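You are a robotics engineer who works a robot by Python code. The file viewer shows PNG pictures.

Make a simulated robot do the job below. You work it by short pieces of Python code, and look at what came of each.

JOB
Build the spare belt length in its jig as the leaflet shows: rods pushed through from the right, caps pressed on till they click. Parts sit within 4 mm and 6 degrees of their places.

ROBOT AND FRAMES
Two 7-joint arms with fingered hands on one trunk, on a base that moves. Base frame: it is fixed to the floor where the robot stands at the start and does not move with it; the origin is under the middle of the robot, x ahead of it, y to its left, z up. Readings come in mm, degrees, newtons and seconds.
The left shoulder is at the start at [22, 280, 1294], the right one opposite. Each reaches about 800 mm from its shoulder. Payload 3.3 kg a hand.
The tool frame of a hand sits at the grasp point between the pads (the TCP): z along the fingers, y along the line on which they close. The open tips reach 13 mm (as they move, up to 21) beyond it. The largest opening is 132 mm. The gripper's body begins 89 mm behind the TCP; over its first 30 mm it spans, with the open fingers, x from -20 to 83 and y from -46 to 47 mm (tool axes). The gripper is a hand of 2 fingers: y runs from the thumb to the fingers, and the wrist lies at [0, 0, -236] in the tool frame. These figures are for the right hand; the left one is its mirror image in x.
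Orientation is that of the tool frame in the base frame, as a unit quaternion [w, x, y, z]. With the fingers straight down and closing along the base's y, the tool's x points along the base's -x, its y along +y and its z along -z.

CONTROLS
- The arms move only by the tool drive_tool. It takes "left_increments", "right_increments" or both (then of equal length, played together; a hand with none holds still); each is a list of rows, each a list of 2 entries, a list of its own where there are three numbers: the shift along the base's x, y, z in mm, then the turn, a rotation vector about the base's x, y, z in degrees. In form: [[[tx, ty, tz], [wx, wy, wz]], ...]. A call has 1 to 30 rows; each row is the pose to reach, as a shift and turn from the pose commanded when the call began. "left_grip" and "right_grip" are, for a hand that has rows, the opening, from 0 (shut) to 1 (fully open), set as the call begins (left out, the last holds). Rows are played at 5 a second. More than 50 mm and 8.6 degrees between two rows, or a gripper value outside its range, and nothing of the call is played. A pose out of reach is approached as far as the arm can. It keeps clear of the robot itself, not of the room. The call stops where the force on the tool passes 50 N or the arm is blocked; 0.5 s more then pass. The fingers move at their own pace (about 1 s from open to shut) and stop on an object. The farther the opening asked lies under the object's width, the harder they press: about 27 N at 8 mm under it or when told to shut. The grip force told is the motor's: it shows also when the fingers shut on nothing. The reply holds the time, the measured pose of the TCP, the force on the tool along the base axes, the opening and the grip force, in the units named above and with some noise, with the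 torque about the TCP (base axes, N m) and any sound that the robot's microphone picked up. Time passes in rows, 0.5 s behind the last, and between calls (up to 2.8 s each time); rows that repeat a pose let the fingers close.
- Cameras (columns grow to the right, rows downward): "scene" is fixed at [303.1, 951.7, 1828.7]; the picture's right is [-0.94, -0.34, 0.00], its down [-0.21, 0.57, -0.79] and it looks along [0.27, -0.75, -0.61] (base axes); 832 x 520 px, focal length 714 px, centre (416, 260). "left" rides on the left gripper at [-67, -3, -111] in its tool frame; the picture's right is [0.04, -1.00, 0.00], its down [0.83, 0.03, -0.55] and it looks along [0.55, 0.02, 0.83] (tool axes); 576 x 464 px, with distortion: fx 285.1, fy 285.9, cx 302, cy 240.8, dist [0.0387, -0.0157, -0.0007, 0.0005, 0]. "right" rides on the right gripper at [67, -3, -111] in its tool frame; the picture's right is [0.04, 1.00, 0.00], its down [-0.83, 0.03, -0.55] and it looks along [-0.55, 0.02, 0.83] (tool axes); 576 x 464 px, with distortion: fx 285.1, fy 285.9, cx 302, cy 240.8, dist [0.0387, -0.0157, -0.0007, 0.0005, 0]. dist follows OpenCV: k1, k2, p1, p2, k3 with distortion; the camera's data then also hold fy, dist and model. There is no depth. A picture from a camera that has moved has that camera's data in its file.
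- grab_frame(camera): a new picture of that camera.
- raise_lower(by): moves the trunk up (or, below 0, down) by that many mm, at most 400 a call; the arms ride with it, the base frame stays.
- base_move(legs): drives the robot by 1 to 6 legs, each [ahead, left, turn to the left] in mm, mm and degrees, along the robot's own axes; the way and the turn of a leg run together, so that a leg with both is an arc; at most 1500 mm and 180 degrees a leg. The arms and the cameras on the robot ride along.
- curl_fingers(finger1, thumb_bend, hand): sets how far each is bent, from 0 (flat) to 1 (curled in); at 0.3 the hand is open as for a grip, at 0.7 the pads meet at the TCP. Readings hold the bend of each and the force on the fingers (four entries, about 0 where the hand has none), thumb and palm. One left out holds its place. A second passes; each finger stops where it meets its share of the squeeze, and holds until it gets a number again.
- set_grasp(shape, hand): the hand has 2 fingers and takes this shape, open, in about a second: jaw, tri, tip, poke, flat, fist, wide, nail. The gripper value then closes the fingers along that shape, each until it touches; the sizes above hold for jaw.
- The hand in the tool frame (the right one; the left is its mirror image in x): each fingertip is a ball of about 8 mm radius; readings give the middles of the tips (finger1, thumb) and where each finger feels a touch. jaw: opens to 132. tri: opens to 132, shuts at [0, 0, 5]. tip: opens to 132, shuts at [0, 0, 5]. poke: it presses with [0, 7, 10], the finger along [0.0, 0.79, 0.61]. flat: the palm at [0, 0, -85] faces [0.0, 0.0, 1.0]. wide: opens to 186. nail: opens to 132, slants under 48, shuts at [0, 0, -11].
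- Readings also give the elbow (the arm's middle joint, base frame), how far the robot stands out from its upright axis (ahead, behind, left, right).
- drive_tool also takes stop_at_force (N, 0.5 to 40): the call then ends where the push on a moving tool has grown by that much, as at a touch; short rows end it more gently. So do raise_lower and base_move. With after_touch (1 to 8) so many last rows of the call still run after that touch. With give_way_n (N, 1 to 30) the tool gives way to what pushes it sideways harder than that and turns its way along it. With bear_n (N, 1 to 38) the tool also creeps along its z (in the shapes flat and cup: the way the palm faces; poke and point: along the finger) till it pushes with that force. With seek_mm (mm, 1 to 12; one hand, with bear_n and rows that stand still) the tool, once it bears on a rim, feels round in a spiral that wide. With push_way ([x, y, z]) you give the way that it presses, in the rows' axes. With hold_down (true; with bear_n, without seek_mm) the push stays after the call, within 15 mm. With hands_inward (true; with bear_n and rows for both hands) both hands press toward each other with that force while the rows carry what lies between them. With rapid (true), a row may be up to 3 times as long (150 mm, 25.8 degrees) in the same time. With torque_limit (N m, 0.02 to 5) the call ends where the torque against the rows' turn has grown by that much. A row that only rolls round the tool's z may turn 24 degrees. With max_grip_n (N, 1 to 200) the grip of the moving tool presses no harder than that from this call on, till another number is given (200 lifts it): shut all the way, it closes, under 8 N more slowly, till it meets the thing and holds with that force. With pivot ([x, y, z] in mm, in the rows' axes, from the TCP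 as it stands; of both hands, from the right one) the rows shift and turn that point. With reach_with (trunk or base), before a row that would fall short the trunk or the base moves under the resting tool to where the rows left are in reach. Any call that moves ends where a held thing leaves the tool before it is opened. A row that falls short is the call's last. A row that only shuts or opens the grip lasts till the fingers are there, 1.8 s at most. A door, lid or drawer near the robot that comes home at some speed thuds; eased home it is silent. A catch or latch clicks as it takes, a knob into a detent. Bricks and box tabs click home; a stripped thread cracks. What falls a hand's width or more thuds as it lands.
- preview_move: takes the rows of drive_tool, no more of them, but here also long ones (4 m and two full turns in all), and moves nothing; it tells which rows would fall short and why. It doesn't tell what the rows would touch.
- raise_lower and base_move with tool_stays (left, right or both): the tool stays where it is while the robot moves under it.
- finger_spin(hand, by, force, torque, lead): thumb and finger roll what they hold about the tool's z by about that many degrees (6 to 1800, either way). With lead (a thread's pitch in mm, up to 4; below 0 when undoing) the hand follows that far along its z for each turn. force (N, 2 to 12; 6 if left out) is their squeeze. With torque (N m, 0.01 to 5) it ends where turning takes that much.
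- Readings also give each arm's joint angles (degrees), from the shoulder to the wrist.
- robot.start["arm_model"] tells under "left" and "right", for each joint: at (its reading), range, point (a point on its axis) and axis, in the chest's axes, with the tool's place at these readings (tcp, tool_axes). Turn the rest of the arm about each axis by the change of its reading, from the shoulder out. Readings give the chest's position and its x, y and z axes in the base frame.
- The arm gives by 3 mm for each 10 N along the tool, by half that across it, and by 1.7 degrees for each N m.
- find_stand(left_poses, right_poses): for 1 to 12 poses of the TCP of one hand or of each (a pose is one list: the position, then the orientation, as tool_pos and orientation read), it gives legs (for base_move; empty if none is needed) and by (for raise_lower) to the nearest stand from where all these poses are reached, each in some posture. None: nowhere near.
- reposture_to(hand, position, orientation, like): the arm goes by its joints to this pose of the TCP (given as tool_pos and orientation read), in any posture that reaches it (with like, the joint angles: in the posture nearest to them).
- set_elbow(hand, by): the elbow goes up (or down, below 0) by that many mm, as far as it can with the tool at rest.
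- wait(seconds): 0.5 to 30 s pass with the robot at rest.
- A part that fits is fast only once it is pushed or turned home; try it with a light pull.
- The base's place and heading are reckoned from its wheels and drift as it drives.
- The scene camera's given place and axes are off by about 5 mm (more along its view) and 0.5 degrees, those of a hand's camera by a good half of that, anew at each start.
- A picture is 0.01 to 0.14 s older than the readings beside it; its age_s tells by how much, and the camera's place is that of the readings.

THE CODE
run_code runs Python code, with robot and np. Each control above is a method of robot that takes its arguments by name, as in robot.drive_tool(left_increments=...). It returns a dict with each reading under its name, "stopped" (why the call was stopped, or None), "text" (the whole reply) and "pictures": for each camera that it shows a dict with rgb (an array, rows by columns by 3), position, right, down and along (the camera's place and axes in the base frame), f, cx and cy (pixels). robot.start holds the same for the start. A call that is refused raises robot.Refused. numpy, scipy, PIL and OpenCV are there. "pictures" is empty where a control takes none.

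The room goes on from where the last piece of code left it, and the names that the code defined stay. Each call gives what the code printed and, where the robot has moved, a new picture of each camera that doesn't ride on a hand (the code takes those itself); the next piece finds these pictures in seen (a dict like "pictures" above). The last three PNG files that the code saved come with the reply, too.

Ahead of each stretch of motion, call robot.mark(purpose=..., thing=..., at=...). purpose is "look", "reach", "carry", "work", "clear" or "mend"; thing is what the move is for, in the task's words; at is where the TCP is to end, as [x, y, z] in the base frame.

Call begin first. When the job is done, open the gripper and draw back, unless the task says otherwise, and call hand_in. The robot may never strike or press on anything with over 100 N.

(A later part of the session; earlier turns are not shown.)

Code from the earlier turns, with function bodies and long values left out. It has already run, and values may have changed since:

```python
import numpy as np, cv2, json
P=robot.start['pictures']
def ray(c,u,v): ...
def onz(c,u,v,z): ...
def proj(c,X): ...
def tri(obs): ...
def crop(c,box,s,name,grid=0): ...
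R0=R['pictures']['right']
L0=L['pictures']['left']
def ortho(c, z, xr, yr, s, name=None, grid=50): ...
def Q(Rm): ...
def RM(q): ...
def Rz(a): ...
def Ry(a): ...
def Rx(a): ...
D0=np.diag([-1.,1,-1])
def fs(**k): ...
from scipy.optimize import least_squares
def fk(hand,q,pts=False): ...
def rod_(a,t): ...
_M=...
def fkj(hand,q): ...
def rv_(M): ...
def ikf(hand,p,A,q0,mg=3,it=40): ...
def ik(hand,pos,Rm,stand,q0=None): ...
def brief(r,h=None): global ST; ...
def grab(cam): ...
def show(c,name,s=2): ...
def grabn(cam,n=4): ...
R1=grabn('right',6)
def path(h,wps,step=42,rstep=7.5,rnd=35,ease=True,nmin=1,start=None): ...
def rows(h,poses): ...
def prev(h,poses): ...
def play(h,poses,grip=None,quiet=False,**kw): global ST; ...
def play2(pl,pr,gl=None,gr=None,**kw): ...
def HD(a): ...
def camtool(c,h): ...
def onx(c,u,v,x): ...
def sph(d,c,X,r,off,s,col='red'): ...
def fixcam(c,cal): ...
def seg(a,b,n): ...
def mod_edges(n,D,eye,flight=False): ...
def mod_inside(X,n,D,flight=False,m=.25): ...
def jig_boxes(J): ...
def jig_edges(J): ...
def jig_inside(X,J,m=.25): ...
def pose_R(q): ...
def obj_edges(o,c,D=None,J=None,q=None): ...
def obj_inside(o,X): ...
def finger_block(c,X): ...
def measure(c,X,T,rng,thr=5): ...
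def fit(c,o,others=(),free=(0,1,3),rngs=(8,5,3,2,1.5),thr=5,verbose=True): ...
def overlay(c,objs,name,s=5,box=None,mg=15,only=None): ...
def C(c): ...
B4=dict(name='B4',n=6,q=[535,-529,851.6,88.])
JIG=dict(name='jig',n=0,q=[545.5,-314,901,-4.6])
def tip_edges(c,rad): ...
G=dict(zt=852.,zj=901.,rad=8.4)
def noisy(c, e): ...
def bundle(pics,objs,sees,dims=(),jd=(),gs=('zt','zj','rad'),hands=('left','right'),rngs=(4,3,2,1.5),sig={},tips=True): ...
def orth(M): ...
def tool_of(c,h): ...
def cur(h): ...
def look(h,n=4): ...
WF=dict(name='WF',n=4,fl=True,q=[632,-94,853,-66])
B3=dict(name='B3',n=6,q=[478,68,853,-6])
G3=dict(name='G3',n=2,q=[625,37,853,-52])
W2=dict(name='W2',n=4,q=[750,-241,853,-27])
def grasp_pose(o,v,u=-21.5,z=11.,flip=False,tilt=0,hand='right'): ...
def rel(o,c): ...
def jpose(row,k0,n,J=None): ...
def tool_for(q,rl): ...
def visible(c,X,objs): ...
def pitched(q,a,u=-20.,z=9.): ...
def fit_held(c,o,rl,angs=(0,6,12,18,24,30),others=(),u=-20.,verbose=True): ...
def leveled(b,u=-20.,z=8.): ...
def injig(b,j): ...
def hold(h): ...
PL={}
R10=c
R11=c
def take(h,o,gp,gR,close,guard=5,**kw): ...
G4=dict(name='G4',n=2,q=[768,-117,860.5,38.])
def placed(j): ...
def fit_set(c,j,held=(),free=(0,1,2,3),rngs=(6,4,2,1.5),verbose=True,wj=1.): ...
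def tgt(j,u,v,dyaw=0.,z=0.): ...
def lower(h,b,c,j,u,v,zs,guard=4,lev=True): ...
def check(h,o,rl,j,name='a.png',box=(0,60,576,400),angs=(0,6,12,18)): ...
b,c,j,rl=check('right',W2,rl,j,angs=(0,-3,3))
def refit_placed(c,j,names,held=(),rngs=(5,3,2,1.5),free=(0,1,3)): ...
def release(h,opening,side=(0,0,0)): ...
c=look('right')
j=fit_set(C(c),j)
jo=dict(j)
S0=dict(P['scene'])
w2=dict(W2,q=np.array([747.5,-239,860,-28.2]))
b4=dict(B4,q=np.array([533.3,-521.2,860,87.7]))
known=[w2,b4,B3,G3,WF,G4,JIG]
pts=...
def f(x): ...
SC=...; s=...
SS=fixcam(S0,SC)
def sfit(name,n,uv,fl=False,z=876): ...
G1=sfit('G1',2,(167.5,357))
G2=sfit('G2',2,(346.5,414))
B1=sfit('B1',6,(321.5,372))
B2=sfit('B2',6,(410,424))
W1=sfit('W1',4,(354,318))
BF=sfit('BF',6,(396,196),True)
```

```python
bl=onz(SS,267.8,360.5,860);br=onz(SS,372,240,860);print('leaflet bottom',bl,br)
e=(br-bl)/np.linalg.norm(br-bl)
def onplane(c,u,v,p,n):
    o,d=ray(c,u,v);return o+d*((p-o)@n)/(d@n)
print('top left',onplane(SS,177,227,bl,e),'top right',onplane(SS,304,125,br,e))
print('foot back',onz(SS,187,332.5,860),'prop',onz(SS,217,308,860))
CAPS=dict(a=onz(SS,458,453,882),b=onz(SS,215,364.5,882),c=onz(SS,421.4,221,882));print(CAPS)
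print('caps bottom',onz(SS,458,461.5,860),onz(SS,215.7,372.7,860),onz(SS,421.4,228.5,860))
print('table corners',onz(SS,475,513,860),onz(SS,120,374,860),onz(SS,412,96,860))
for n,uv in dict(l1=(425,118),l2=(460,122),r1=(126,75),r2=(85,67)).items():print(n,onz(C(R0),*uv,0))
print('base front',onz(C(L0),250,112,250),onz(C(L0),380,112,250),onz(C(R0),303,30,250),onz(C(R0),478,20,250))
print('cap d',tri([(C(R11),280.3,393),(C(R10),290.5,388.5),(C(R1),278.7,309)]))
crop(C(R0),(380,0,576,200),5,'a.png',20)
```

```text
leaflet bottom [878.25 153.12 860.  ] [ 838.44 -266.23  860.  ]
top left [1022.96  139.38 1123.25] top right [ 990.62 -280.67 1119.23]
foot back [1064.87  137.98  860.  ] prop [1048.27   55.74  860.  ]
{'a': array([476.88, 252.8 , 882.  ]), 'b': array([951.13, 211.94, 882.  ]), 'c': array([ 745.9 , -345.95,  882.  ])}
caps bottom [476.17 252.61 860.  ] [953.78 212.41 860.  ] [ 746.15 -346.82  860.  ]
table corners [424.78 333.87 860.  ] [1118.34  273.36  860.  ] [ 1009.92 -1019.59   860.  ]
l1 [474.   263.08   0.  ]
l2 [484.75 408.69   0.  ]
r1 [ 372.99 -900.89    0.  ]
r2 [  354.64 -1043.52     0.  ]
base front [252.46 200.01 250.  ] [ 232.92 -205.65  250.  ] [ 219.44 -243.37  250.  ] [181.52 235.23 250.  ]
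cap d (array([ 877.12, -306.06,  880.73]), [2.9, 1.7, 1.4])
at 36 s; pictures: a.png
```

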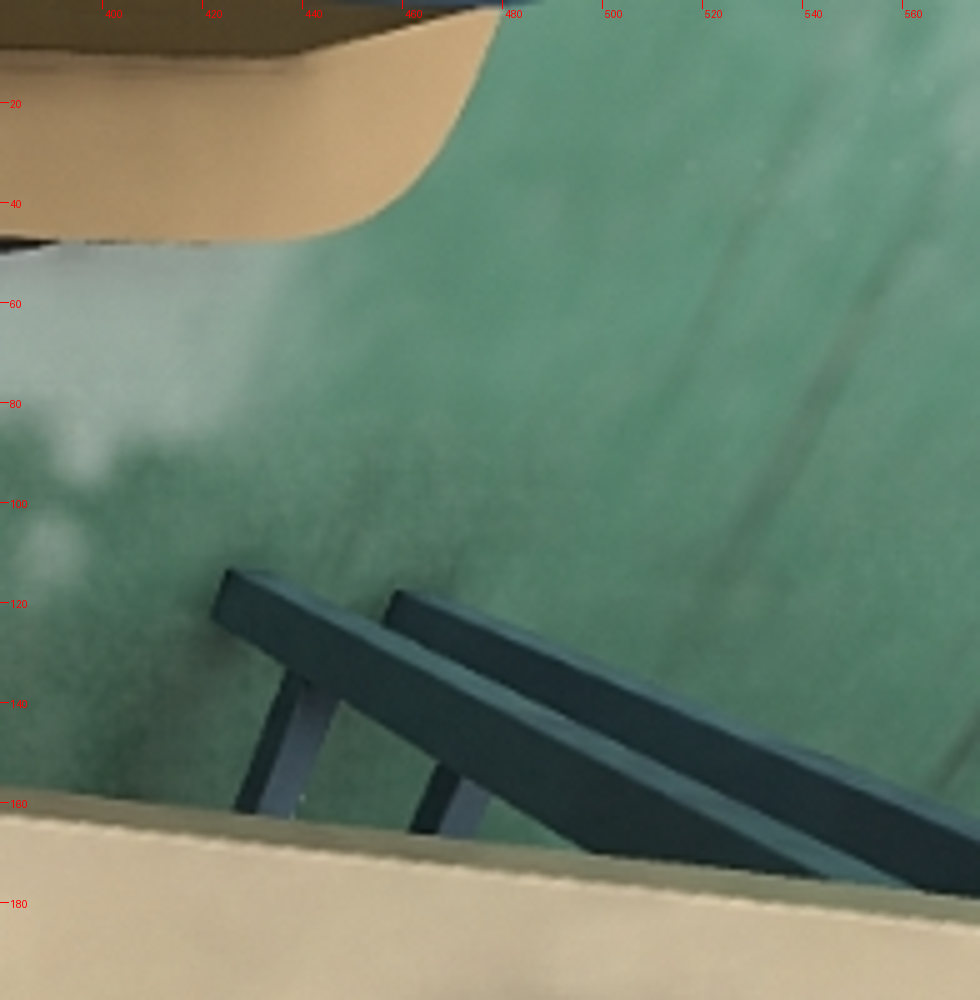

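```python
def nowstand():
    b=ST['robot x, y, heading'];return (b[0],b[1],b[2],ST['chest position'][2]-1294.3+1.5)
def to_now(p,Rm,st):
    n=nowstand();A=Rz(n[2]-st[2]);q=A@(np.array(p,float)-[st[0],st[1],0])+[n[0],n[1],n[3]-st[3]];return q,A@Rm
def pv(h,wps,st,start=None):
    poses=[to_now(p,Rm,st) for p,Rm in wps]
    return prev(h,(start or [])+poses).split('\n')[0]
def armpts(h,q,st):
    Cm=Rz(st[2]);o=np.array([st[0],st[1],0])+Cm@np.array([3.4,0.9,1294.3+st[3]]);return fkj(h,q)[3]@Cm.T+o
print(nowstand())
gp,gR=grasp_pose(G1,10,u=-21,z=10.5);print(gp)
for st in [(285,-15,-45,-60),(285,-15,-55,-60),(285,-15,-65,-60),(285,-15,-45,-120),(285,-15,-55,-120)]:
    e,q=ik('left',gp,gR,st,[100,60,-130,40,-60,0,-40]);print(st,e,q);print(np.round(armpts('left',q,st)[[1,3,4,5]]).tolist())
    print('  ',pv('left',[((700,0,1000),HD(-10)),((800,210,940),HD(30)),((950,225,930),gR),(gp+[0,0,25],gR),(gp,gR)],st))
print('chest corner',[onplane(fixcam(seen['scene'],SC),548,372,np.array([0,y,0.]),np.array([0,1.,0])) for y in (100,140,180)])
```

```text
(280.6, -39.4, -0.0, -58.799999999999955)
[1029.87  210.77  875.5 ]
(285, -15, -45, -60) 12.4 [  80.7    45.02 -144.      9.59  -58.26   56.25 -100.1 ]
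[[498.0, 171.0, 1235.0], [785.0, 159.0, 1178.0], [983.0, 158.0, 1151.0], [1015.0, 208.0, 1112.0]]
   left hand would fall short: row 2, 3, 4, 5 (row 2: joint 3, 5 at its end (1 is at the shoulder); short by 105.0 mm and 17.0 degrees; another posture of the arm reaches the last pose; with reach_with the robot looks for a place from which the rows are in reach)
(285, -15, -55, -60) 0.2 [  95.28   68.52 -144.     33.22  -59.67   40.4  -101.04]
[[527.0, 132.0, 1235.0], [815.0, 182.0, 1223.0], [1007.0, 171.0, 1166.0], [1030.0, 211.0, 1112.0]]
   left hand would fall short: row 1, 2, 3, 4, 5 (row 1: joint 3, 4 at its end (1 is at the shoulder); short by 79.0 mm and 10.0 degrees; another posture of the arm reaches the last pose; with reach_with the robot looks for a place from which the rows are in reach)
(285, -15, -65, -60) 0.2 [ 108.65   88.14 -141.38   35.12  -70.28   26.42 -114.77]
[[549.0, 87.0, 1235.0], [826.0, 180.0, 1222.0], [1021.0, 181.0, 1175.0], [1030.0, 211.0, 1112.0]]
   left hand would fall short: row 1, 2, 3, 4, 5 (row 1: joint 4 at its end (1 is at the shoulder); short by 181.0 mm and 26.0 degrees; another posture of the arm reaches the last pose; with reach_with the robot looks for a place from which the rows are in reach)
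(285, -15, -45, -120) 18.7 [  91.5    45.48 -144.     10.87  -72.11   52.37 -111.58]
[[498.0, 171.0, 1175.0], [790.0, 157.0, 1158.0], [990.0, 153.0, 1155.0], [1012.0, 204.0, 1111.0]]
   left hand would fall short: row 2, 3, 4, 5 (row 2: joint 3, 5 at its end (1 is at the shoulder); short by 124.0 mm and 21.0 degrees; another posture of the arm reaches the last pose; with reach_with the robot looks for a place from which the rows are in reach)
(285, -15, -55, -120) 0.4 [ 102.93   65.58 -144.     23.49  -76.19   40.34 -115.75]
[[527.0, 132.0, 1175.0], [818.0, 167.0, 1183.0], [1017.0, 167.0, 1166.0], [1029.0, 211.0, 1112.0]]
   left hand would fall short: row 1, 2, 3, 4, 5 (row 1: joint 3, 4 at its end (1 is at the shoulder); short by 60.0 mm and 8.0 degrees; another posture of the arm reaches the last pose; with reach_with the robot looks for a place from which the rows are in reach)
chest corner [array([369.28, 100.  , 953.86]), array([366.03, 140.  , 995.04]), array([ 362.78,  180.  , 1036.22])]
at 36 s; pictures: scene
```

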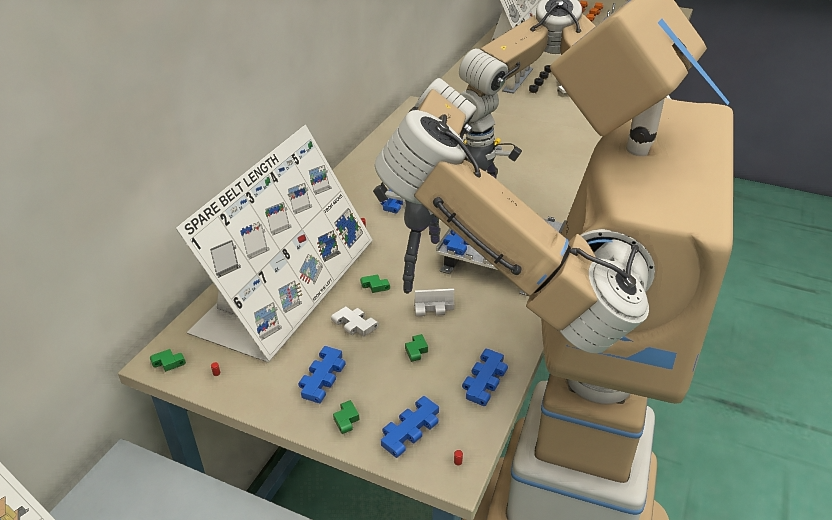

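```python
LF=np.array([bl+(np.array([1023,139.4,1123])-bl)*s+e_*t for s in np.linspace(0,1,15) for t in np.linspace(0,420,22) for e_ in [(br-bl)/np.linalg.norm(br-bl)]])
def clear_leaf(h,q,st):
    PP=armpts(h,q,st);T=PP[5]+(PP[6]-PP[5])*2.3
    pts=np.vstack([PP[3]+(PP[4]-PP[3])*s for s in np.linspace(0,1,6)]+[PP[4]+(PP[5]-PP[4])*.5,PP[5],PP[6],T])
    return np.linalg.norm(pts[:,None]-LF[None],axis=2).min()
rs=np.random.RandomState(1)
def sols(h,pos,Rm,st,n=25,mg=4):
    Cm=Rz(st[2]);o=np.array([st[0],st[1],0])+Cm@np.array([3.4,0.9,1294.3+st[3]]);p=Cm.T@(np.array(pos)-o);A=Cm.T@Rm;rg=_M[h][5];out=[]
    for k in range(n):
        er,q=ikf(h,p,A,rg[:,0]+(rg[:,1]-rg[:,0])*rs.uniform(.05,.95,7),mg=mg,it=60)
        if er<1:out.append(q)
    return out
for st in [(285,-15,-55,-60),(285,-15,-65,-60),(285,-15,-80,-60),(285,-15,-65,-10),(285,-15,-80,-10),(295,0,-70,-60),(295,0,-90,-60)]:
    S=sols('left',gp,gR,st,40);S.sort(key=lambda q:-clear_leaf('left',q,st))
    print(st,len(S))
    for br_ in (lambda q:q[2]<-90,lambda q:q[2]>=-90):
        s_=[q for q in S if br_(q)]
        if s_:print('   ',round(clear_leaf('left',s_[0],st)),np.round(s_[0]),np.round(armpts('left',s_[0],st)[[3,4]]).tolist())
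```

```text
(285, -15, -55, -60) 27
    54 [  95.   69. -143.   33.  -60.   40. -102.] [[815.0, 182.0, 1223.0], [1007.0, 171.0, 1166.0]]
    73 [107.  58. 141.  49.  35.  45. -23.] [[818.0, 162.0, 1256.0], [982.0, 227.0, 1162.0]]
(285, -15, -65, -60) 30
    61 [  72.   87. -102.   31.  -73.   24. -119.] [[827.0, 176.0, 1217.0], [1023.0, 183.0, 1177.0]]
    73 [137.  70. 123.  60.  16.  44. -44.] [[832.0, 147.0, 1282.0], [981.0, 209.0, 1163.0]]
(285, -15, -80, -60) 30
    72 [  32.  104. -143.   55.   28.   44.  -42.] [[841.0, 112.0, 1268.0], [980.0, 209.0, 1163.0]]
    73 [ -24.   55.  131.   39.  -60. -102.  166.] [[799.0, 135.0, 1104.0], [968.0, 242.0, 1097.0]]
(285, -15, -65, -10) 23
    57 [  88.   86. -143.   42.  -46.   37.  -95.] [[826.0, 177.0, 1261.0], [1004.0, 176.0, 1168.0]]
    73 [  7.  51.  84.  41. -47. -94. 164.] [[780.0, 169.0, 1125.0], [966.0, 241.0, 1107.0]]
(285, -15, -80, -10) 24
    73 [ 99.  98. 139.  38.  44.  41. -26.] [[838.0, 121.0, 1254.0], [985.0, 223.0, 1165.0]]
(295, 0, -70, -60) 26
    67 [  92.  101. -112.   44.  -75.   14. -116.] [[830.0, 207.0, 1223.0], [1025.0, 194.0, 1181.0]]
    73 [-34. 110. -75.  66.  24.  38. -40.] [[849.0, 133.0, 1291.0], [985.0, 212.0, 1167.0]]
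(295, 0, -90, -60) 29
    55 [  70.  123. -143.   52.  -29.   45.  -90.] [[830.0, 126.0, 1263.0], [996.0, 172.0, 1162.0]]
    73 [ 84. 112. 143.  34.  60.  39. -17.] [[842.0, 107.0, 1225.0], [989.0, 229.0, 1167.0]]
at 36 s; pictures: none, as the robot has not moved
```

```python
def grasp_pose(o,v,u=-21.,z=10.5,flip=False,tilt=0,roll=0):
    # tilt>0: wrist towards -u ; roll>0: wrist towards +v
    Rm=pose_R(o['q']);A=Rx(-roll)@Ry(-tilt)@(Rz(180) if flip else np.eye(3))@D0
    c=np.array(o['q'][:3])+Rm@np.array([u,v,z]);A=Rm@A
    return c-A@np.array([0,-.4,5.]),A
gp,gR=grasp_pose(G1,10,tilt=-10,roll=4);print(gp,gp-236*gR[:,2])
for hd,dz in ((-55,-60),(-62,-60),(-70,-60),(-62,-20)):
    st=(285,-20,hd,dz);e,q=ik('left',gp,gR,st,[95,70,-135,35,-65,35,-100]);print(st,e,q,round(clear_leaf('left',q,st)))
    for W,yw in (((815,240,925),30),((800,280,925),30),((790,240,960),30)):
        seq=[to_now((700,100,1000),HD(10),(281,-39.5,0,dz)),to_now(W,HD(yw),(281,-39.5,0,dz))]
        seq+=[to_now(W,HD(yw),(281+4*s,-39.5+19.5*s,hd*s,dz)) for s in np.linspace(.1,1,10)]
        seq+=[to_now(p,Rm,st) for p,Rm in (((900,250,925),HD(42)),((980,235,920),gR),(gp+[0,0,25],gR),(gp,gR))]
        print('   ',W,prev('left',seq).split('\n')[0][:150])
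```

```text
[1030.18  211.65  875.38] [1044.96  253.17 1107.23]
(285, -20, -55, -60) 0.4 [  71.28   64.23 -144.      8.85  -41.2    74.87  -93.45] 69
    (815, 240, 925) left hand would fall short: row 9, 10, 11, 12, 13, 14, 15 (row 9: joint 3, 5 at its end (1 is at the shoulder); short by 19.0 mm and 2.0 degrees; anot
    (800, 280, 925) left hand would fall short: row 8, 9, 10, 11, 12, 13, 14, 15 (row 8: joint 3, 5 at its end (1 is at the shoulder); short by 4.0 mm and 0.0 degrees; an
    (790, 240, 960) left hand would fall short: row 8, 9, 10, 11, 12, 13, 14, 15, 16 (row 8: joint 3, 5 at its end (1 is at the shoulder); short by 6.0 mm and 1.0 degrees
(285, -20, -62, -60) 0.5 [  81.09   79.19 -144.     23.09  -47.55   64.13 -101.55] 71
    (815, 240, 925) left hand would fall short: row 8, 9, 10, 11, 12, 13, 14, 15, 16 (row 8: joint 3, 5 at its end (1 is at the shoulder); short by 10.0 mm and 1.0 degree
    (800, 280, 925) left hand would fall short: row 8, 9, 10, 11, 12, 13, 14, 15, 16 (row 8: joint 3, 5 at its end (1 is at the shoulder); short by 50.0 mm and 5.0 degree
    (790, 240, 960) left hand would fall short: row 8, 9, 10, 11, 12, 13, 14, 15, 16 (row 8: joint 3, 5 at its end (1 is at the shoulder); short by 49.0 mm and 5.0 degree
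(285, -20, -70, -60) 0.2 [  80.37   92.94 -144.     28.43  -43.72   62.78 -101.68] 72
    (815, 240, 925) left hand would fall short: row 8, 9, 10, 11, 12, 13, 14, 15, 16 (row 8: joint 3, 5 at its end (1 is at the shoulder); short by 60.0 mm and 6.0 degree
    (800, 280, 925) left hand would fall short: row 7, 8, 9, 10, 11, 12, 13, 14, 15, 16 (row 7: joint 3, 5 at its end (1 is at the shoulder); short by 29.0 mm and 3.0 deg
    (790, 240, 960) left hand would fall short: row 7, 8, 9, 10, 11, 12, 13, 14, 15, 16 (row 7: joint 3, 5 at its end (1 is at the shoulder); short by 31.0 mm and 3.0 deg
(285, -20, -62, -20) 0.3 [  65.31   80.08 -135.68   27.89  -25.96   62.25  -83.39] 86
    (815, 240, 925) every row is in reach
    (800, 280, 925) every row is in reach
    (790, 240, 960) left hand would fall short: row 8, 9, 10, 11, 12, 13, 14, 15, 16 (row 8: joint 3, 5 at its end (1 is at the shoulder); short by 21.0 mm and 2.0 degree
at 36 s; pictures: scene
```

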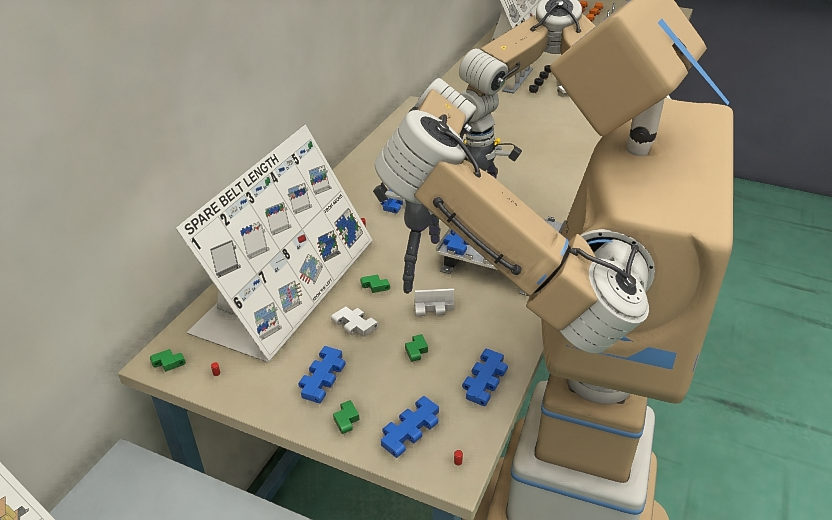

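```python
S2c=dict(SS);S2c['position']=SS['position']-np.array([278,-38,-60.])
print('column corner',tri([(SS,704,451),(S2c,542.5,402)]))
gp4,gR4=grasp_pose(G4,10,u=-21,z=11.5);print(gp4)
p0,R0_=cur('right')
pr=path('right',[(np.array([690,-210,965.]),HD(16)),(gp4+[0,0,45],gR4),(gp4+[0,0,22],gR4)],rnd=30,step=38)
pl=path('left',[(np.array([720,140,1000.]),HD(15)),(np.array([795,240,935.]),HD(30))],rnd=50,step=38)
print(len(pr),len(pl));n=max(len(pl),len(pr));pl2=pl+[pl[-1]]*(n-len(pl));pr2=pr+[pr[-1]]*(n-len(pr))
t=robot.preview_move(left_increments=rows('left',pl2+[pl2[-1]]),right_increments=rows('right',pr2+[(gp4,gR4)]))['text'];print(t)
if 'every row' in t:
    robot.mark(purpose='reach',thing='green belt module',at=gp4.tolist())
    play2(pl,pr,gl=30/132,gr=29/132)
    print(ST['right_fingertips'],ST['left_fingertips'])
    c=look('right');R13=c;w=dict(G4);fit(C(c),w,rngs=(8,5,3,2));fit(C(c),w,free=(0,1,2,3),rngs=(3,2,1.5));overlay(C(c),[w],'a.png',box=(0,0,576,464))
    print(grasp_pose(w,10,u=-21,z=11.5)[0]-cur('right')[0]);L2=look('left');show(L2,'b.png')
```

```text
column corner (array([ 98.24,  83.5 , 860.15]), [11.8, 11.8])
[ 748.14 -118.04  876.5 ]
10 10
every row is in reach
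left fingertips at the last pose, as now bent (base frame): [[757.0, 306.0, 930.0], [832.0, 177.0, 931.0]]
right fingertips at the last pose, as now bent (base frame): [[726.0, -86.0, 870.0], [772.0, -150.0, 871.0]]
stopped=None t=39.5 base=[280.6, -39.4, -0.0]
 left: pos=[794.4, 240.2, 935.8] q=[0.001, -0.26, 0.966, 0.001] F=[0.6, 0.4, -0.2] M=[0.0, -0.01, -0.02] w=30.4 gf=0.2 j=[106.2, 14.7, -130.4, 58.5, -65.3, 30.7, -104.4]
 right: pos=[750.8, -119.2, 899.8] q=[0.003, -0.305, 0.952, 0.0] F=[0.7, -0.4, 0.0] M=[0.03, 0.0, 0.03] w=30.0 gf=0.0 j=[101.2, -8.9, -125.9, 57.5, -61.8, 27.6, 34.8]
[[0.3, 21.3, 5.1], [0.7, -23.1, 4.8]] [[0.0, 22.8, 5.0], [-0.5, -23.2, 4.5]]
G4 [770.12, -114.26, 860.0, 35.93] edges/vis/med (59, 59, 0.23)
G4 [770.09, -114.31, 860.09, 35.86] edges/vis/med (59, 59, 0.21)
[ -3.49   1.01 -22.31]
at 40 s; pictures: scene, a.png, b.png
```

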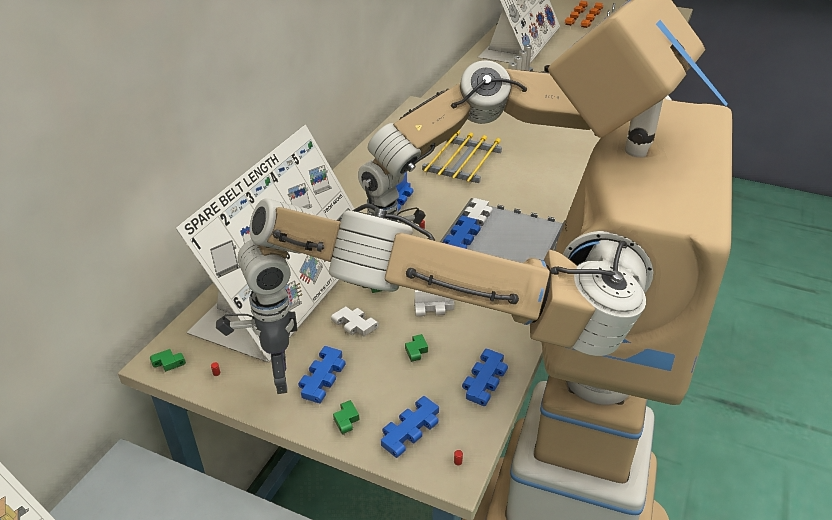

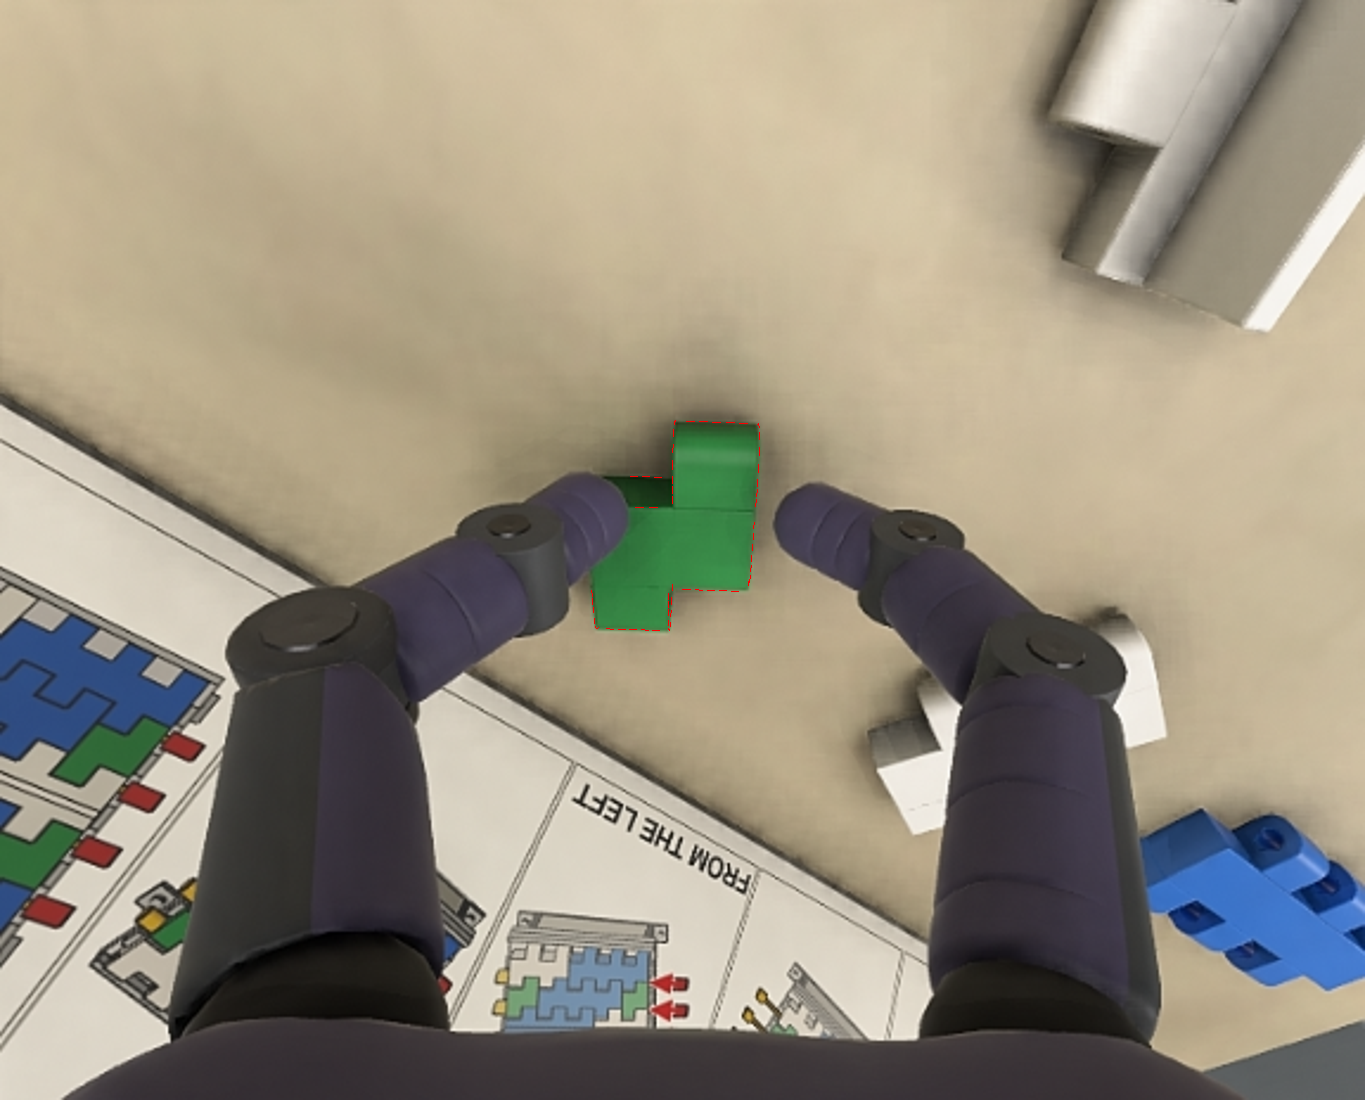

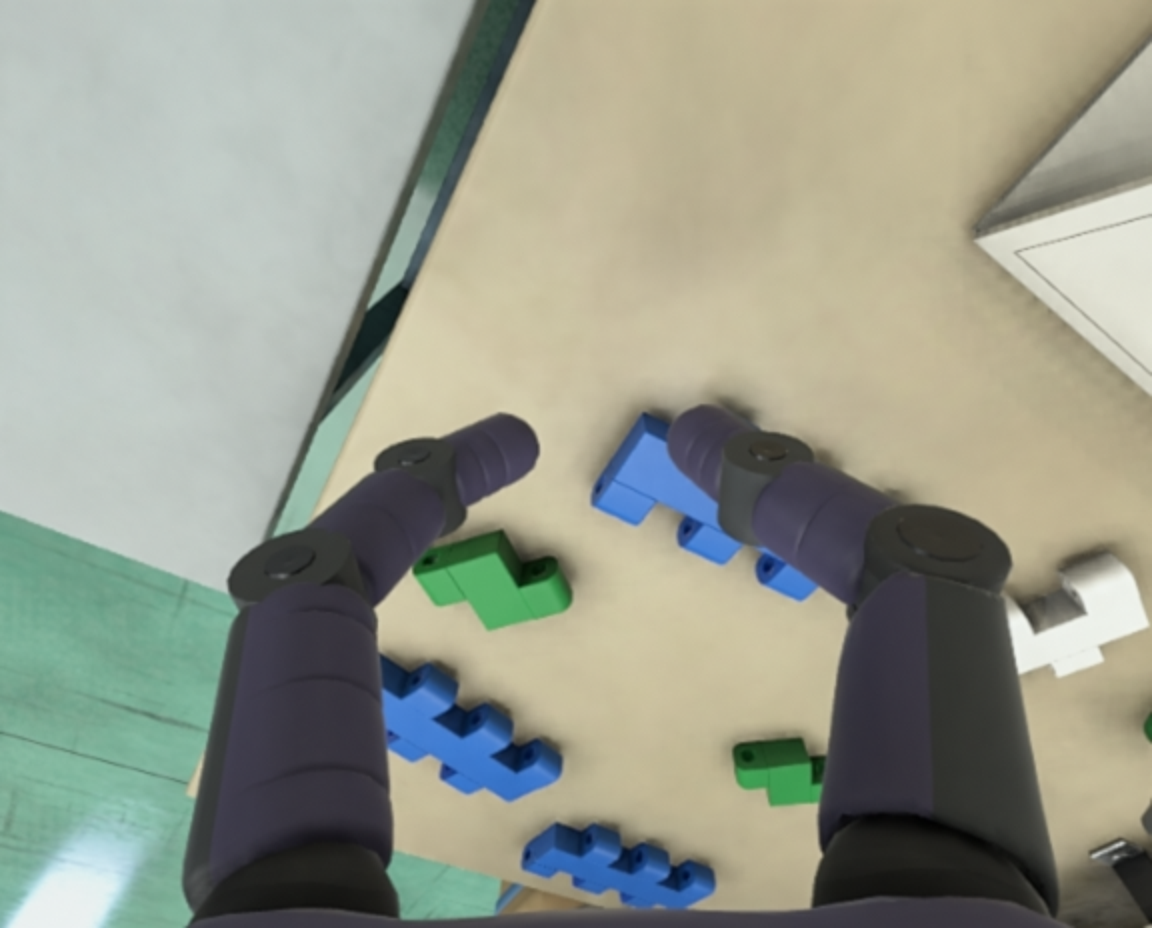

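```python
G4['q']=w['q'];gp4,gR4=grasp_pose(G4,10,u=-21,z=11.)
b,c,rl=take('right',G4,gp4,gR4,7);overlay(C(c),[b],'a.png',mg=50)
```

```text
stopped=None t=40.9 base=[280.6, -39.5, -0.0]
 right: pos=[744.7, -118.0, 875.1] q=[-0.002, -0.309, 0.951, 0.0] F=[0.5, 0.5, 0.4] M=[0.0, 0.02, 0.0] w=30.0 gf=0.0 j=[98.1, -9.8, -127.0, 56.0, -60.5, 26.3, 34.6]
stopped=None t=42.3 base=[280.6, -39.5, -0.0]
 right: pos=[744.8, -118.1, 875.2] q=[-0.002, -0.309, 0.951, 0.0] F=[-1.0, -0.4, 0.8] M=[-0.01, 0.04, 0.02] w=16.7 gf=27.4 j=[98.1, -9.7, -127.0, 56.0, -60.5, 26.3, 34.6]
[28.7, 0.1, 0.0, 0.1, 27.0, 0.0] [[-0.3, 14.0, 4.5], [0.4, -12.2, 2.5]]
G4 [768.4, -111.95, 857.76, 35.73] edges/vis/med (35, 37, 0.23)
in hand [-22.52  -8.45  16.38]
at 42 s; pictures: scene, a.png
```

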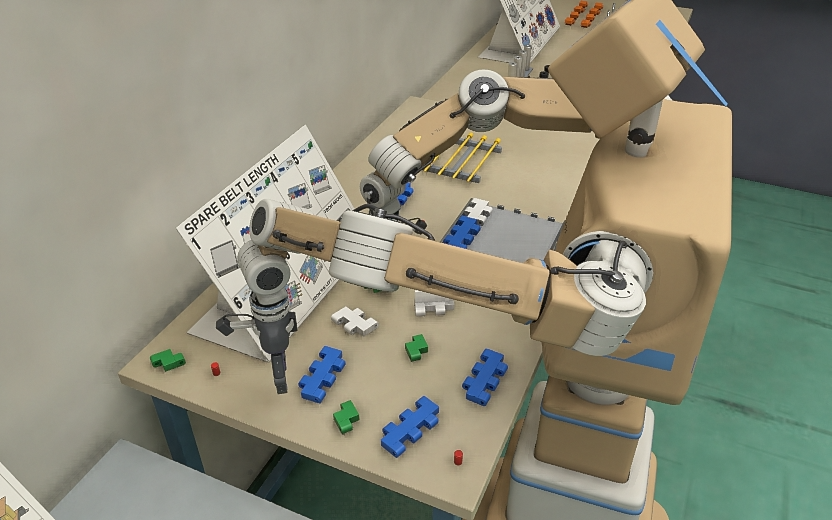

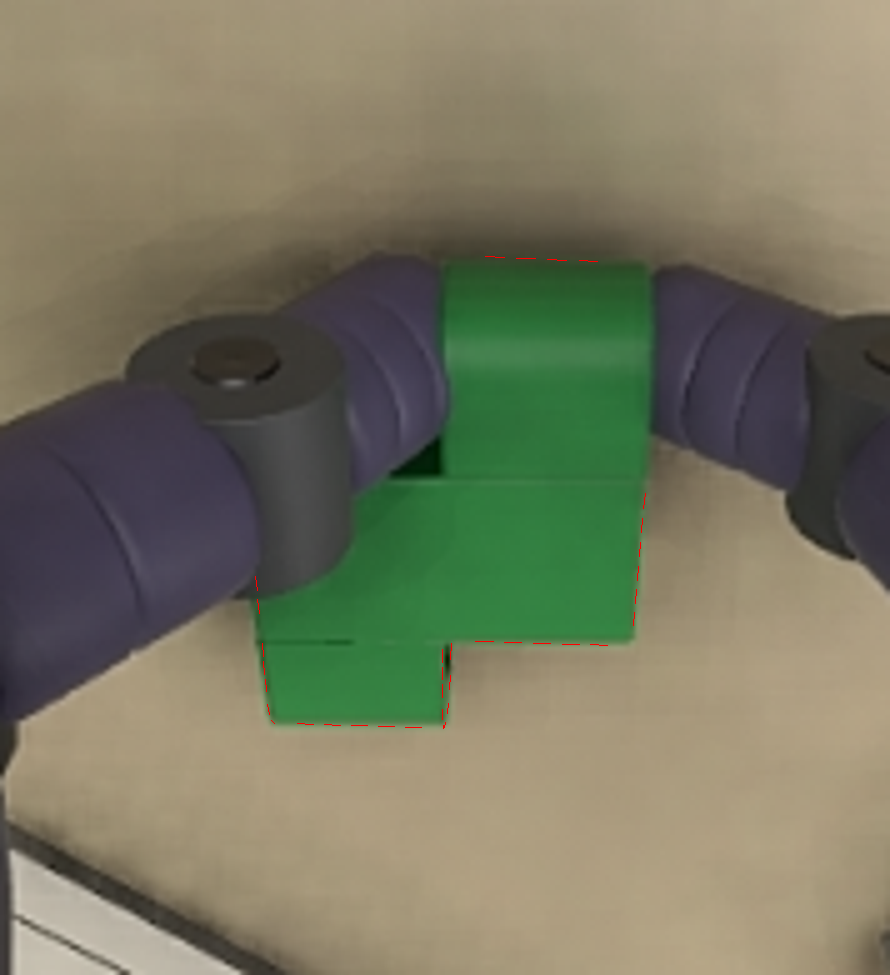

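```python
def finger_block(c,X):
    if 'tool' not in c:return np.zeros(len(X),bool)
    p,Rm,tips=c['tool'];out=np.zeros(len(X),bool);o=Rm.T@(c['position']-p);Y=(X-p)@Rm
    d=Y-o;Ln=np.linalg.norm(d,axis=1);d=d/Ln[:,None]
    for tp in tips:
        sg=np.sign(tp[1]);y=abs(tp[1]);ch=[np.array(tp,float),np.array([0,sg*(y*.64+(23.5 if sg>0 else 20.5)),-13.]),np.array([0,sg*(50+y*.06),-47.]),np.array([0,sg*28,-92.])];rr=[9.3,12.5,17,20]
        for i in range(3):
            for s in np.linspace(0,1,8):
                C_=ch[i]+(ch[i+1]-ch[i])*s;R_=rr[i]+(rr[i+1]-rr[i])*s;t=np.clip(d@(C_-o),0,Ln)
                hit=np.linalg.norm(o+d*t[:,None]-C_,axis=1)<R_
                if i==0 and s<.5: hit&=~((abs(Y[:,1])<y-2)&(Y[:,2]<9)&(abs(Y[:,0])<12))
                out|=hit
    return out
b=fit_held(c,G4,rl,angs=(0,));rl=rel(b,c);print(rl[0]);overlay(C(c),[b],'b.png',mg=50)
tp,tR=tool_for(tgt(JIG,40,-79.2),rel(leveled(b),c));p0,R0_=cur('right');print(tp)
pp=path('right',[(p0+[-5,-10,80],HD(33)),(np.array([620,-330,968.]),HD(4)),(tp+[0,0,42],tR),(tp+[0,0,21],tR)],rnd=40,step=42)
print([np.round(x[0]) for x in pp]);t=prev('right',pp+[(tp,tR)]);print(t)
```

```text
held [767.3, -113.6, 860.18, 37.08, -1.94, 5.1] (51, 54, 0.19)
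[-20.65  -9.14  13.97]
[ 559.53 -382.06  922.01]
[array([ 744., -121.,  896.]), array([ 740., -129.,  935.]), array([ 723., -157.,  956.]), array([ 703., -191.,  958.]), array([ 683., -225.,  961.]), array([ 662., -259.,  963.]), array([ 642., -293.,  966.]), array([ 619., -326.,  967.]), array([ 591., -355.,  966.]), array([ 563., -379.,  959.]), array([ 560., -382.,  943.])]
every row is in reach
right fingertips at the last pose, as now bent (base frame): [[561.0, -367.0, 920.0], [559.0, -393.0, 920.0]]
at 42 s; pictures: scene, b.png
```

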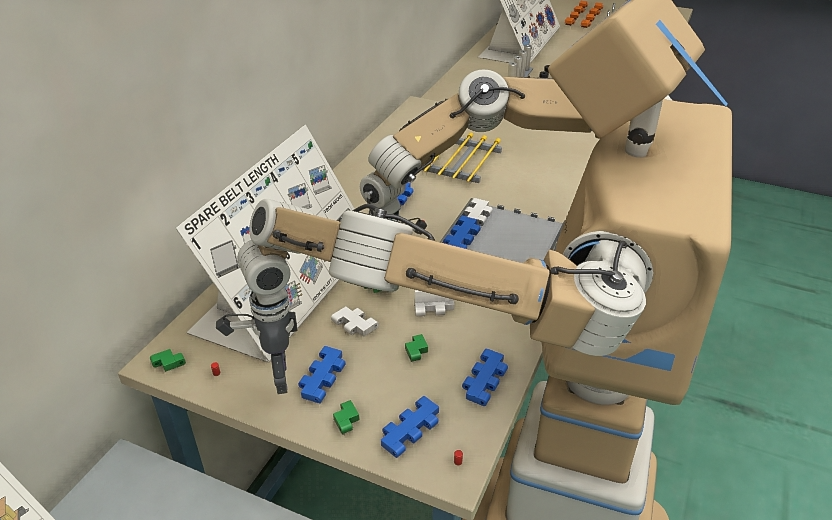

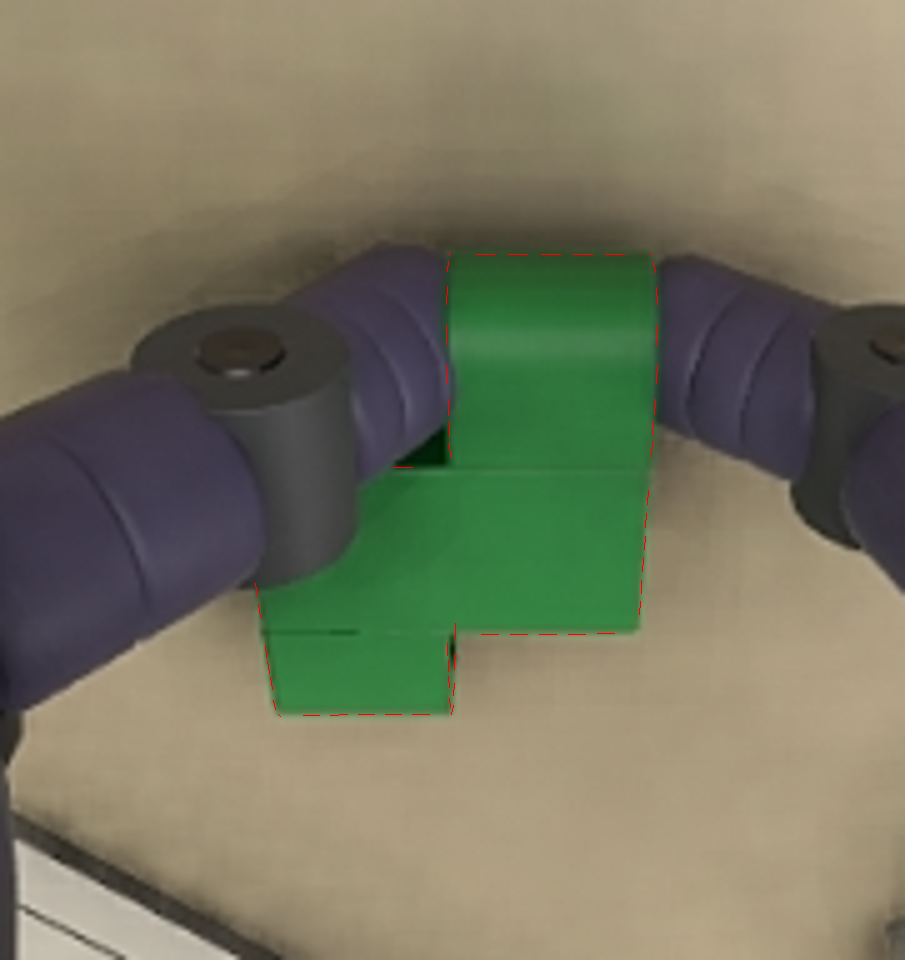

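```python
robot.mark(purpose='carry',thing='green belt module to the second row',at=tp.tolist())
pp=pp[:-1]+[(tp+[0,0,31],tR),(tp+[0,0,23],tR)]
play('right',pp)
b,c,j,rl=check('right',G4,rl,JIG)
```

```text
stopped=None t=45.9 base=[280.6, -39.5, -0.0]
 right: pos=[560.5, -381.3, 949.0] q=[-0.001, 0.05, 0.999, 0.016] F=[-0.8, -0.2, -0.1] M=[0.02, -0.02, -0.01] w=16.9 gf=26.8 j=[121.4, 59.9, -123.7, 135.4, -73.0, 6.0, 77.8]
held [579.61, -393.21, 932.98, -4.75, -0.64, 4.45] (50, 53, 0.22)
set [545.75, -310.72, 909.86, -4.73] ([(77, 79), (71, 74), (61, 64)], 0.29)
in jig [ 41.22 -79.4   24.65  -0.02  -0.64   0.  ] pitch 4.5
at 46 s; pictures: scene, a.png
```

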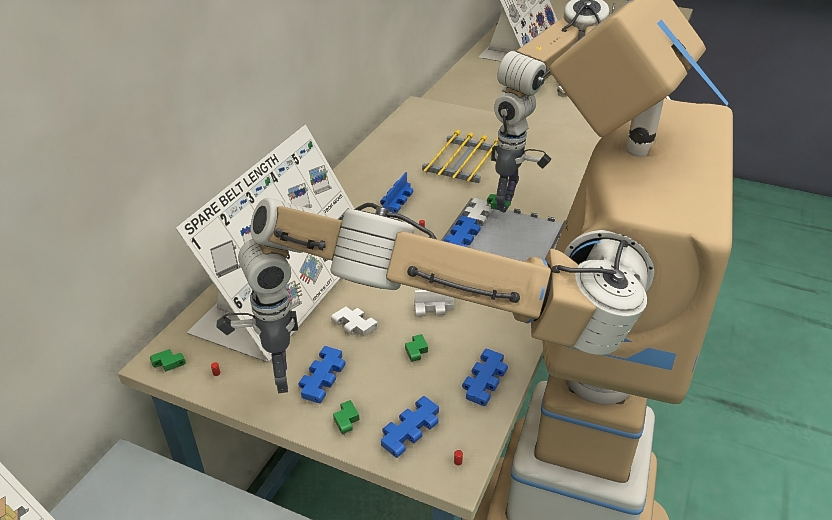

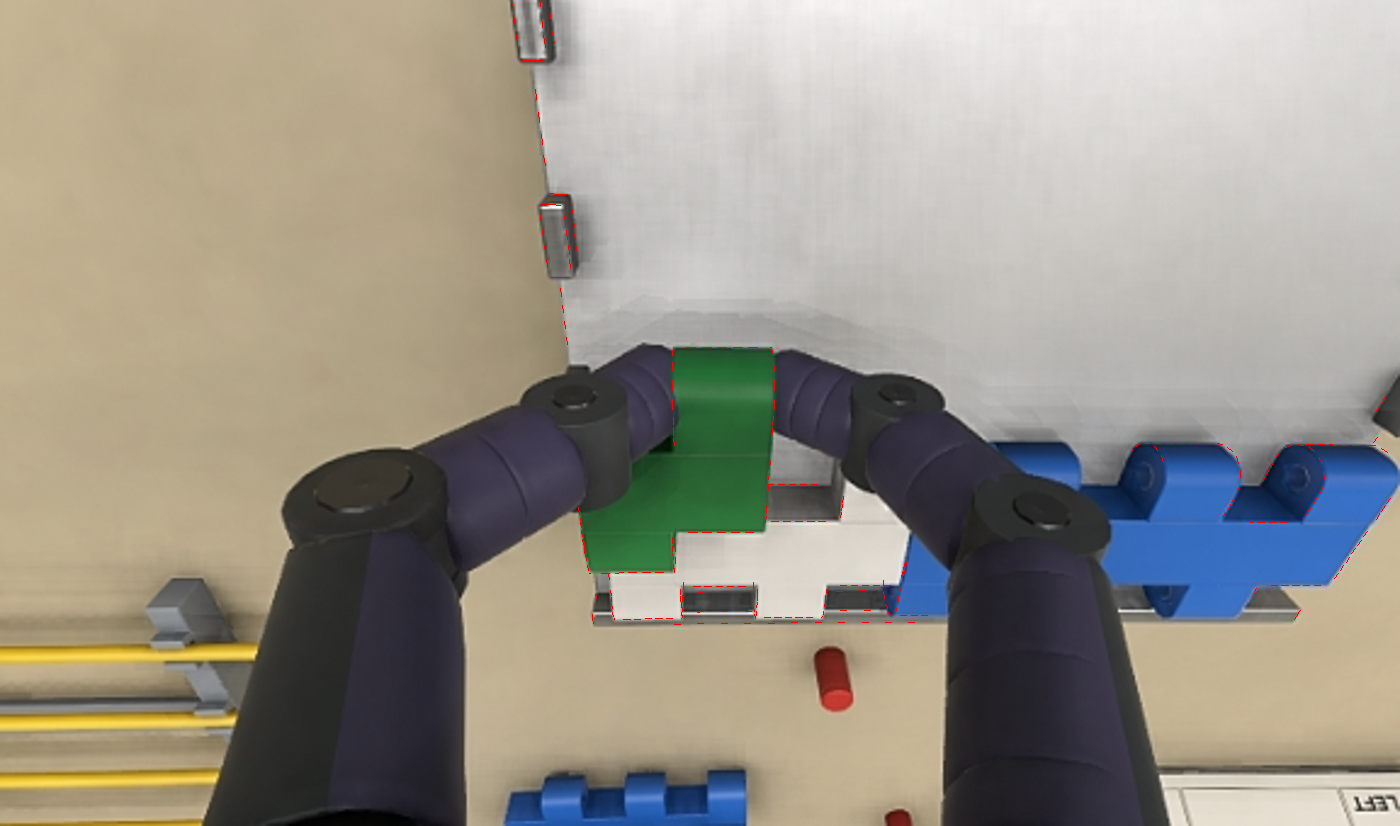

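```python
r=lower('right',b,c,j,38.7,-79.5,(20,15,10,5,1.5))
b,c,j,rl=check('right',G4,rl,j,angs=(0,-4,4))
```

```text
step [ -2.53  -0.04 -24.54]
stopped=None t=47.4 base=[280.6, -39.5, -0.0]
 right: pos=[558.0, -381.4, 923.5] q=[0.001, 0.051, 0.998, 0.022] F=[-0.2, 0.0, 0.3] M=[-0.04, -0.02, -0.01] w=16.3 gf=27.0 j=[116.7, 60.5, -124.8, 134.5, -70.3, 1.0, 76.1]
held [577.06, -392.31, 911.41, -4.56, 0.28, 1.93] (50, 53, 0.17)
set [545.33, -310.57, 910.35, -4.83] ([(80, 82), (42, 45), (91, 94)], 0.3)
in jig [ 38.77 -78.78   1.73   0.27   0.28   0.  ] pitch 1.9
at 47 s; pictures: scene, a.png
```

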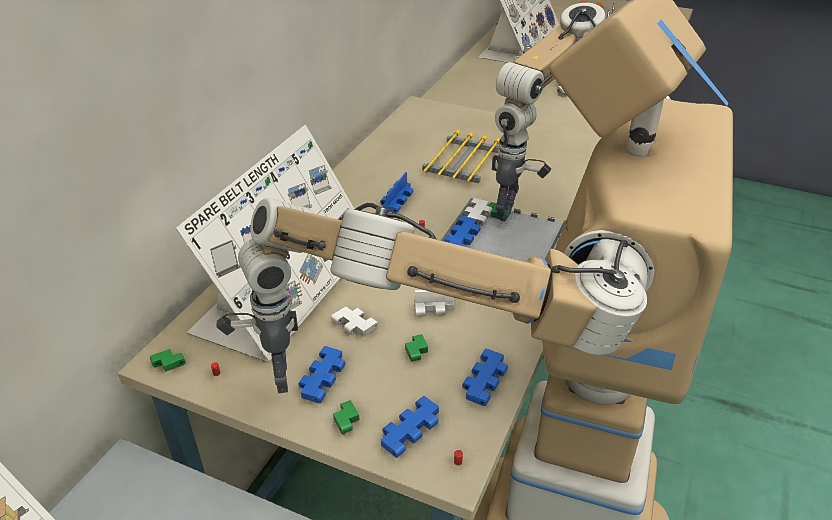

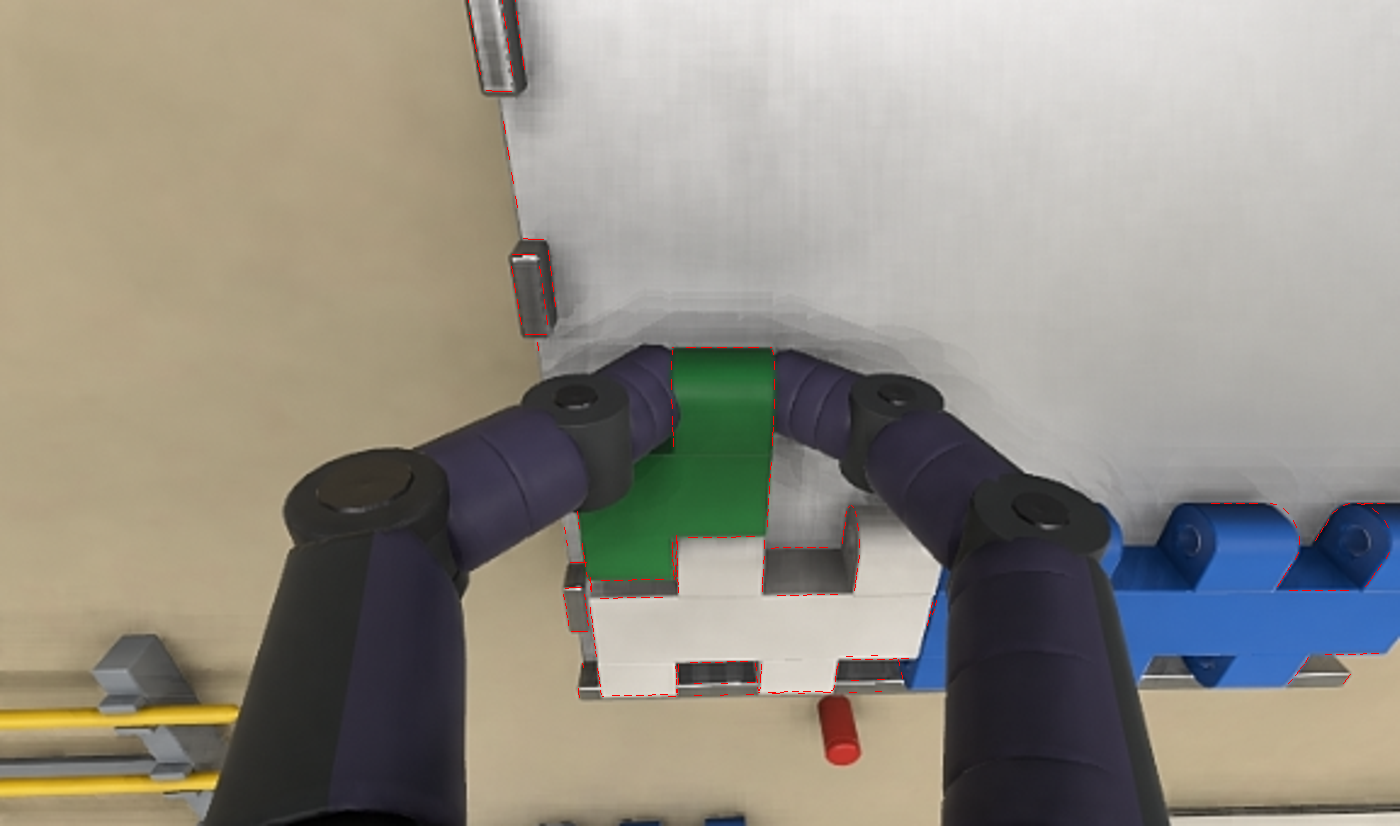

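```python
def home(h,o,b,c,j,u,v,opening,name,tol=(.9,1.1,1.6),side=(0,0,0)):
    r=lower(h,b,c,j,u+.2,v,(.6,-.5),guard=4)
    b,c,j,rl=check(h,o,rel(b,c),j,angs=(0,-3,3),name='b.png');d=injig(leveled(b),j)
    ok=abs(d[0]-u)<tol[0] and abs(d[1]-v)<tol[1] and d[2]<tol[2] and abs(d[3])<1.2
    if ok:
        release(h,opening,side)
        c=look(h);j=fit_set(C(c),j);PL[name]=dict(name=name,n=o['n'],fl=o.get('fl',False),uv=d[[0,1,3]]);refit_placed(C(c),j,[name]);overlay(C(c),[j]+placed(j),'a.png',box=(0,0,576,400))
    else:print('NOT released')
    return b,c,j,rl,ok
b,c,j,rl,ok=home('right',G4,b,c,j,40,-79.2,27,'G4')
```

```text
step [ 1.44 -0.39 -1.77]
stopped=stopped in row 2 (right hand): the force on the tool changed by as much as was asked; the commanded pose now lies on the row's line, as far along as the tool got t=48.7 base=[280.6, -39.5, -0.0]
 right: pos=[560.4, -379.5, 922.3] q=[0.001, 0.051, 0.998, 0.022] F=[0.7, 1.3, 1.5] M=[-0.03, -0.03, -0.02] w=16.8 gf=26.7 j=[116.4, 60.2, -124.7, 134.0, -70.2, 0.9, 75.9]
held [581.09, -392.42, 909.75, -5.32, -5.58, -3.85] (46, 48, 0.32)
set [545.27, -309.6, 909.36, -4.69] ([(81, 81), (45, 45), (89, 92)], 0.31)
in jig [ 41.98 -79.73  -0.96  -0.63  -5.58   0.  ] pitch -3.8
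NOT released
at 49 s; pictures: scene, b.png
```

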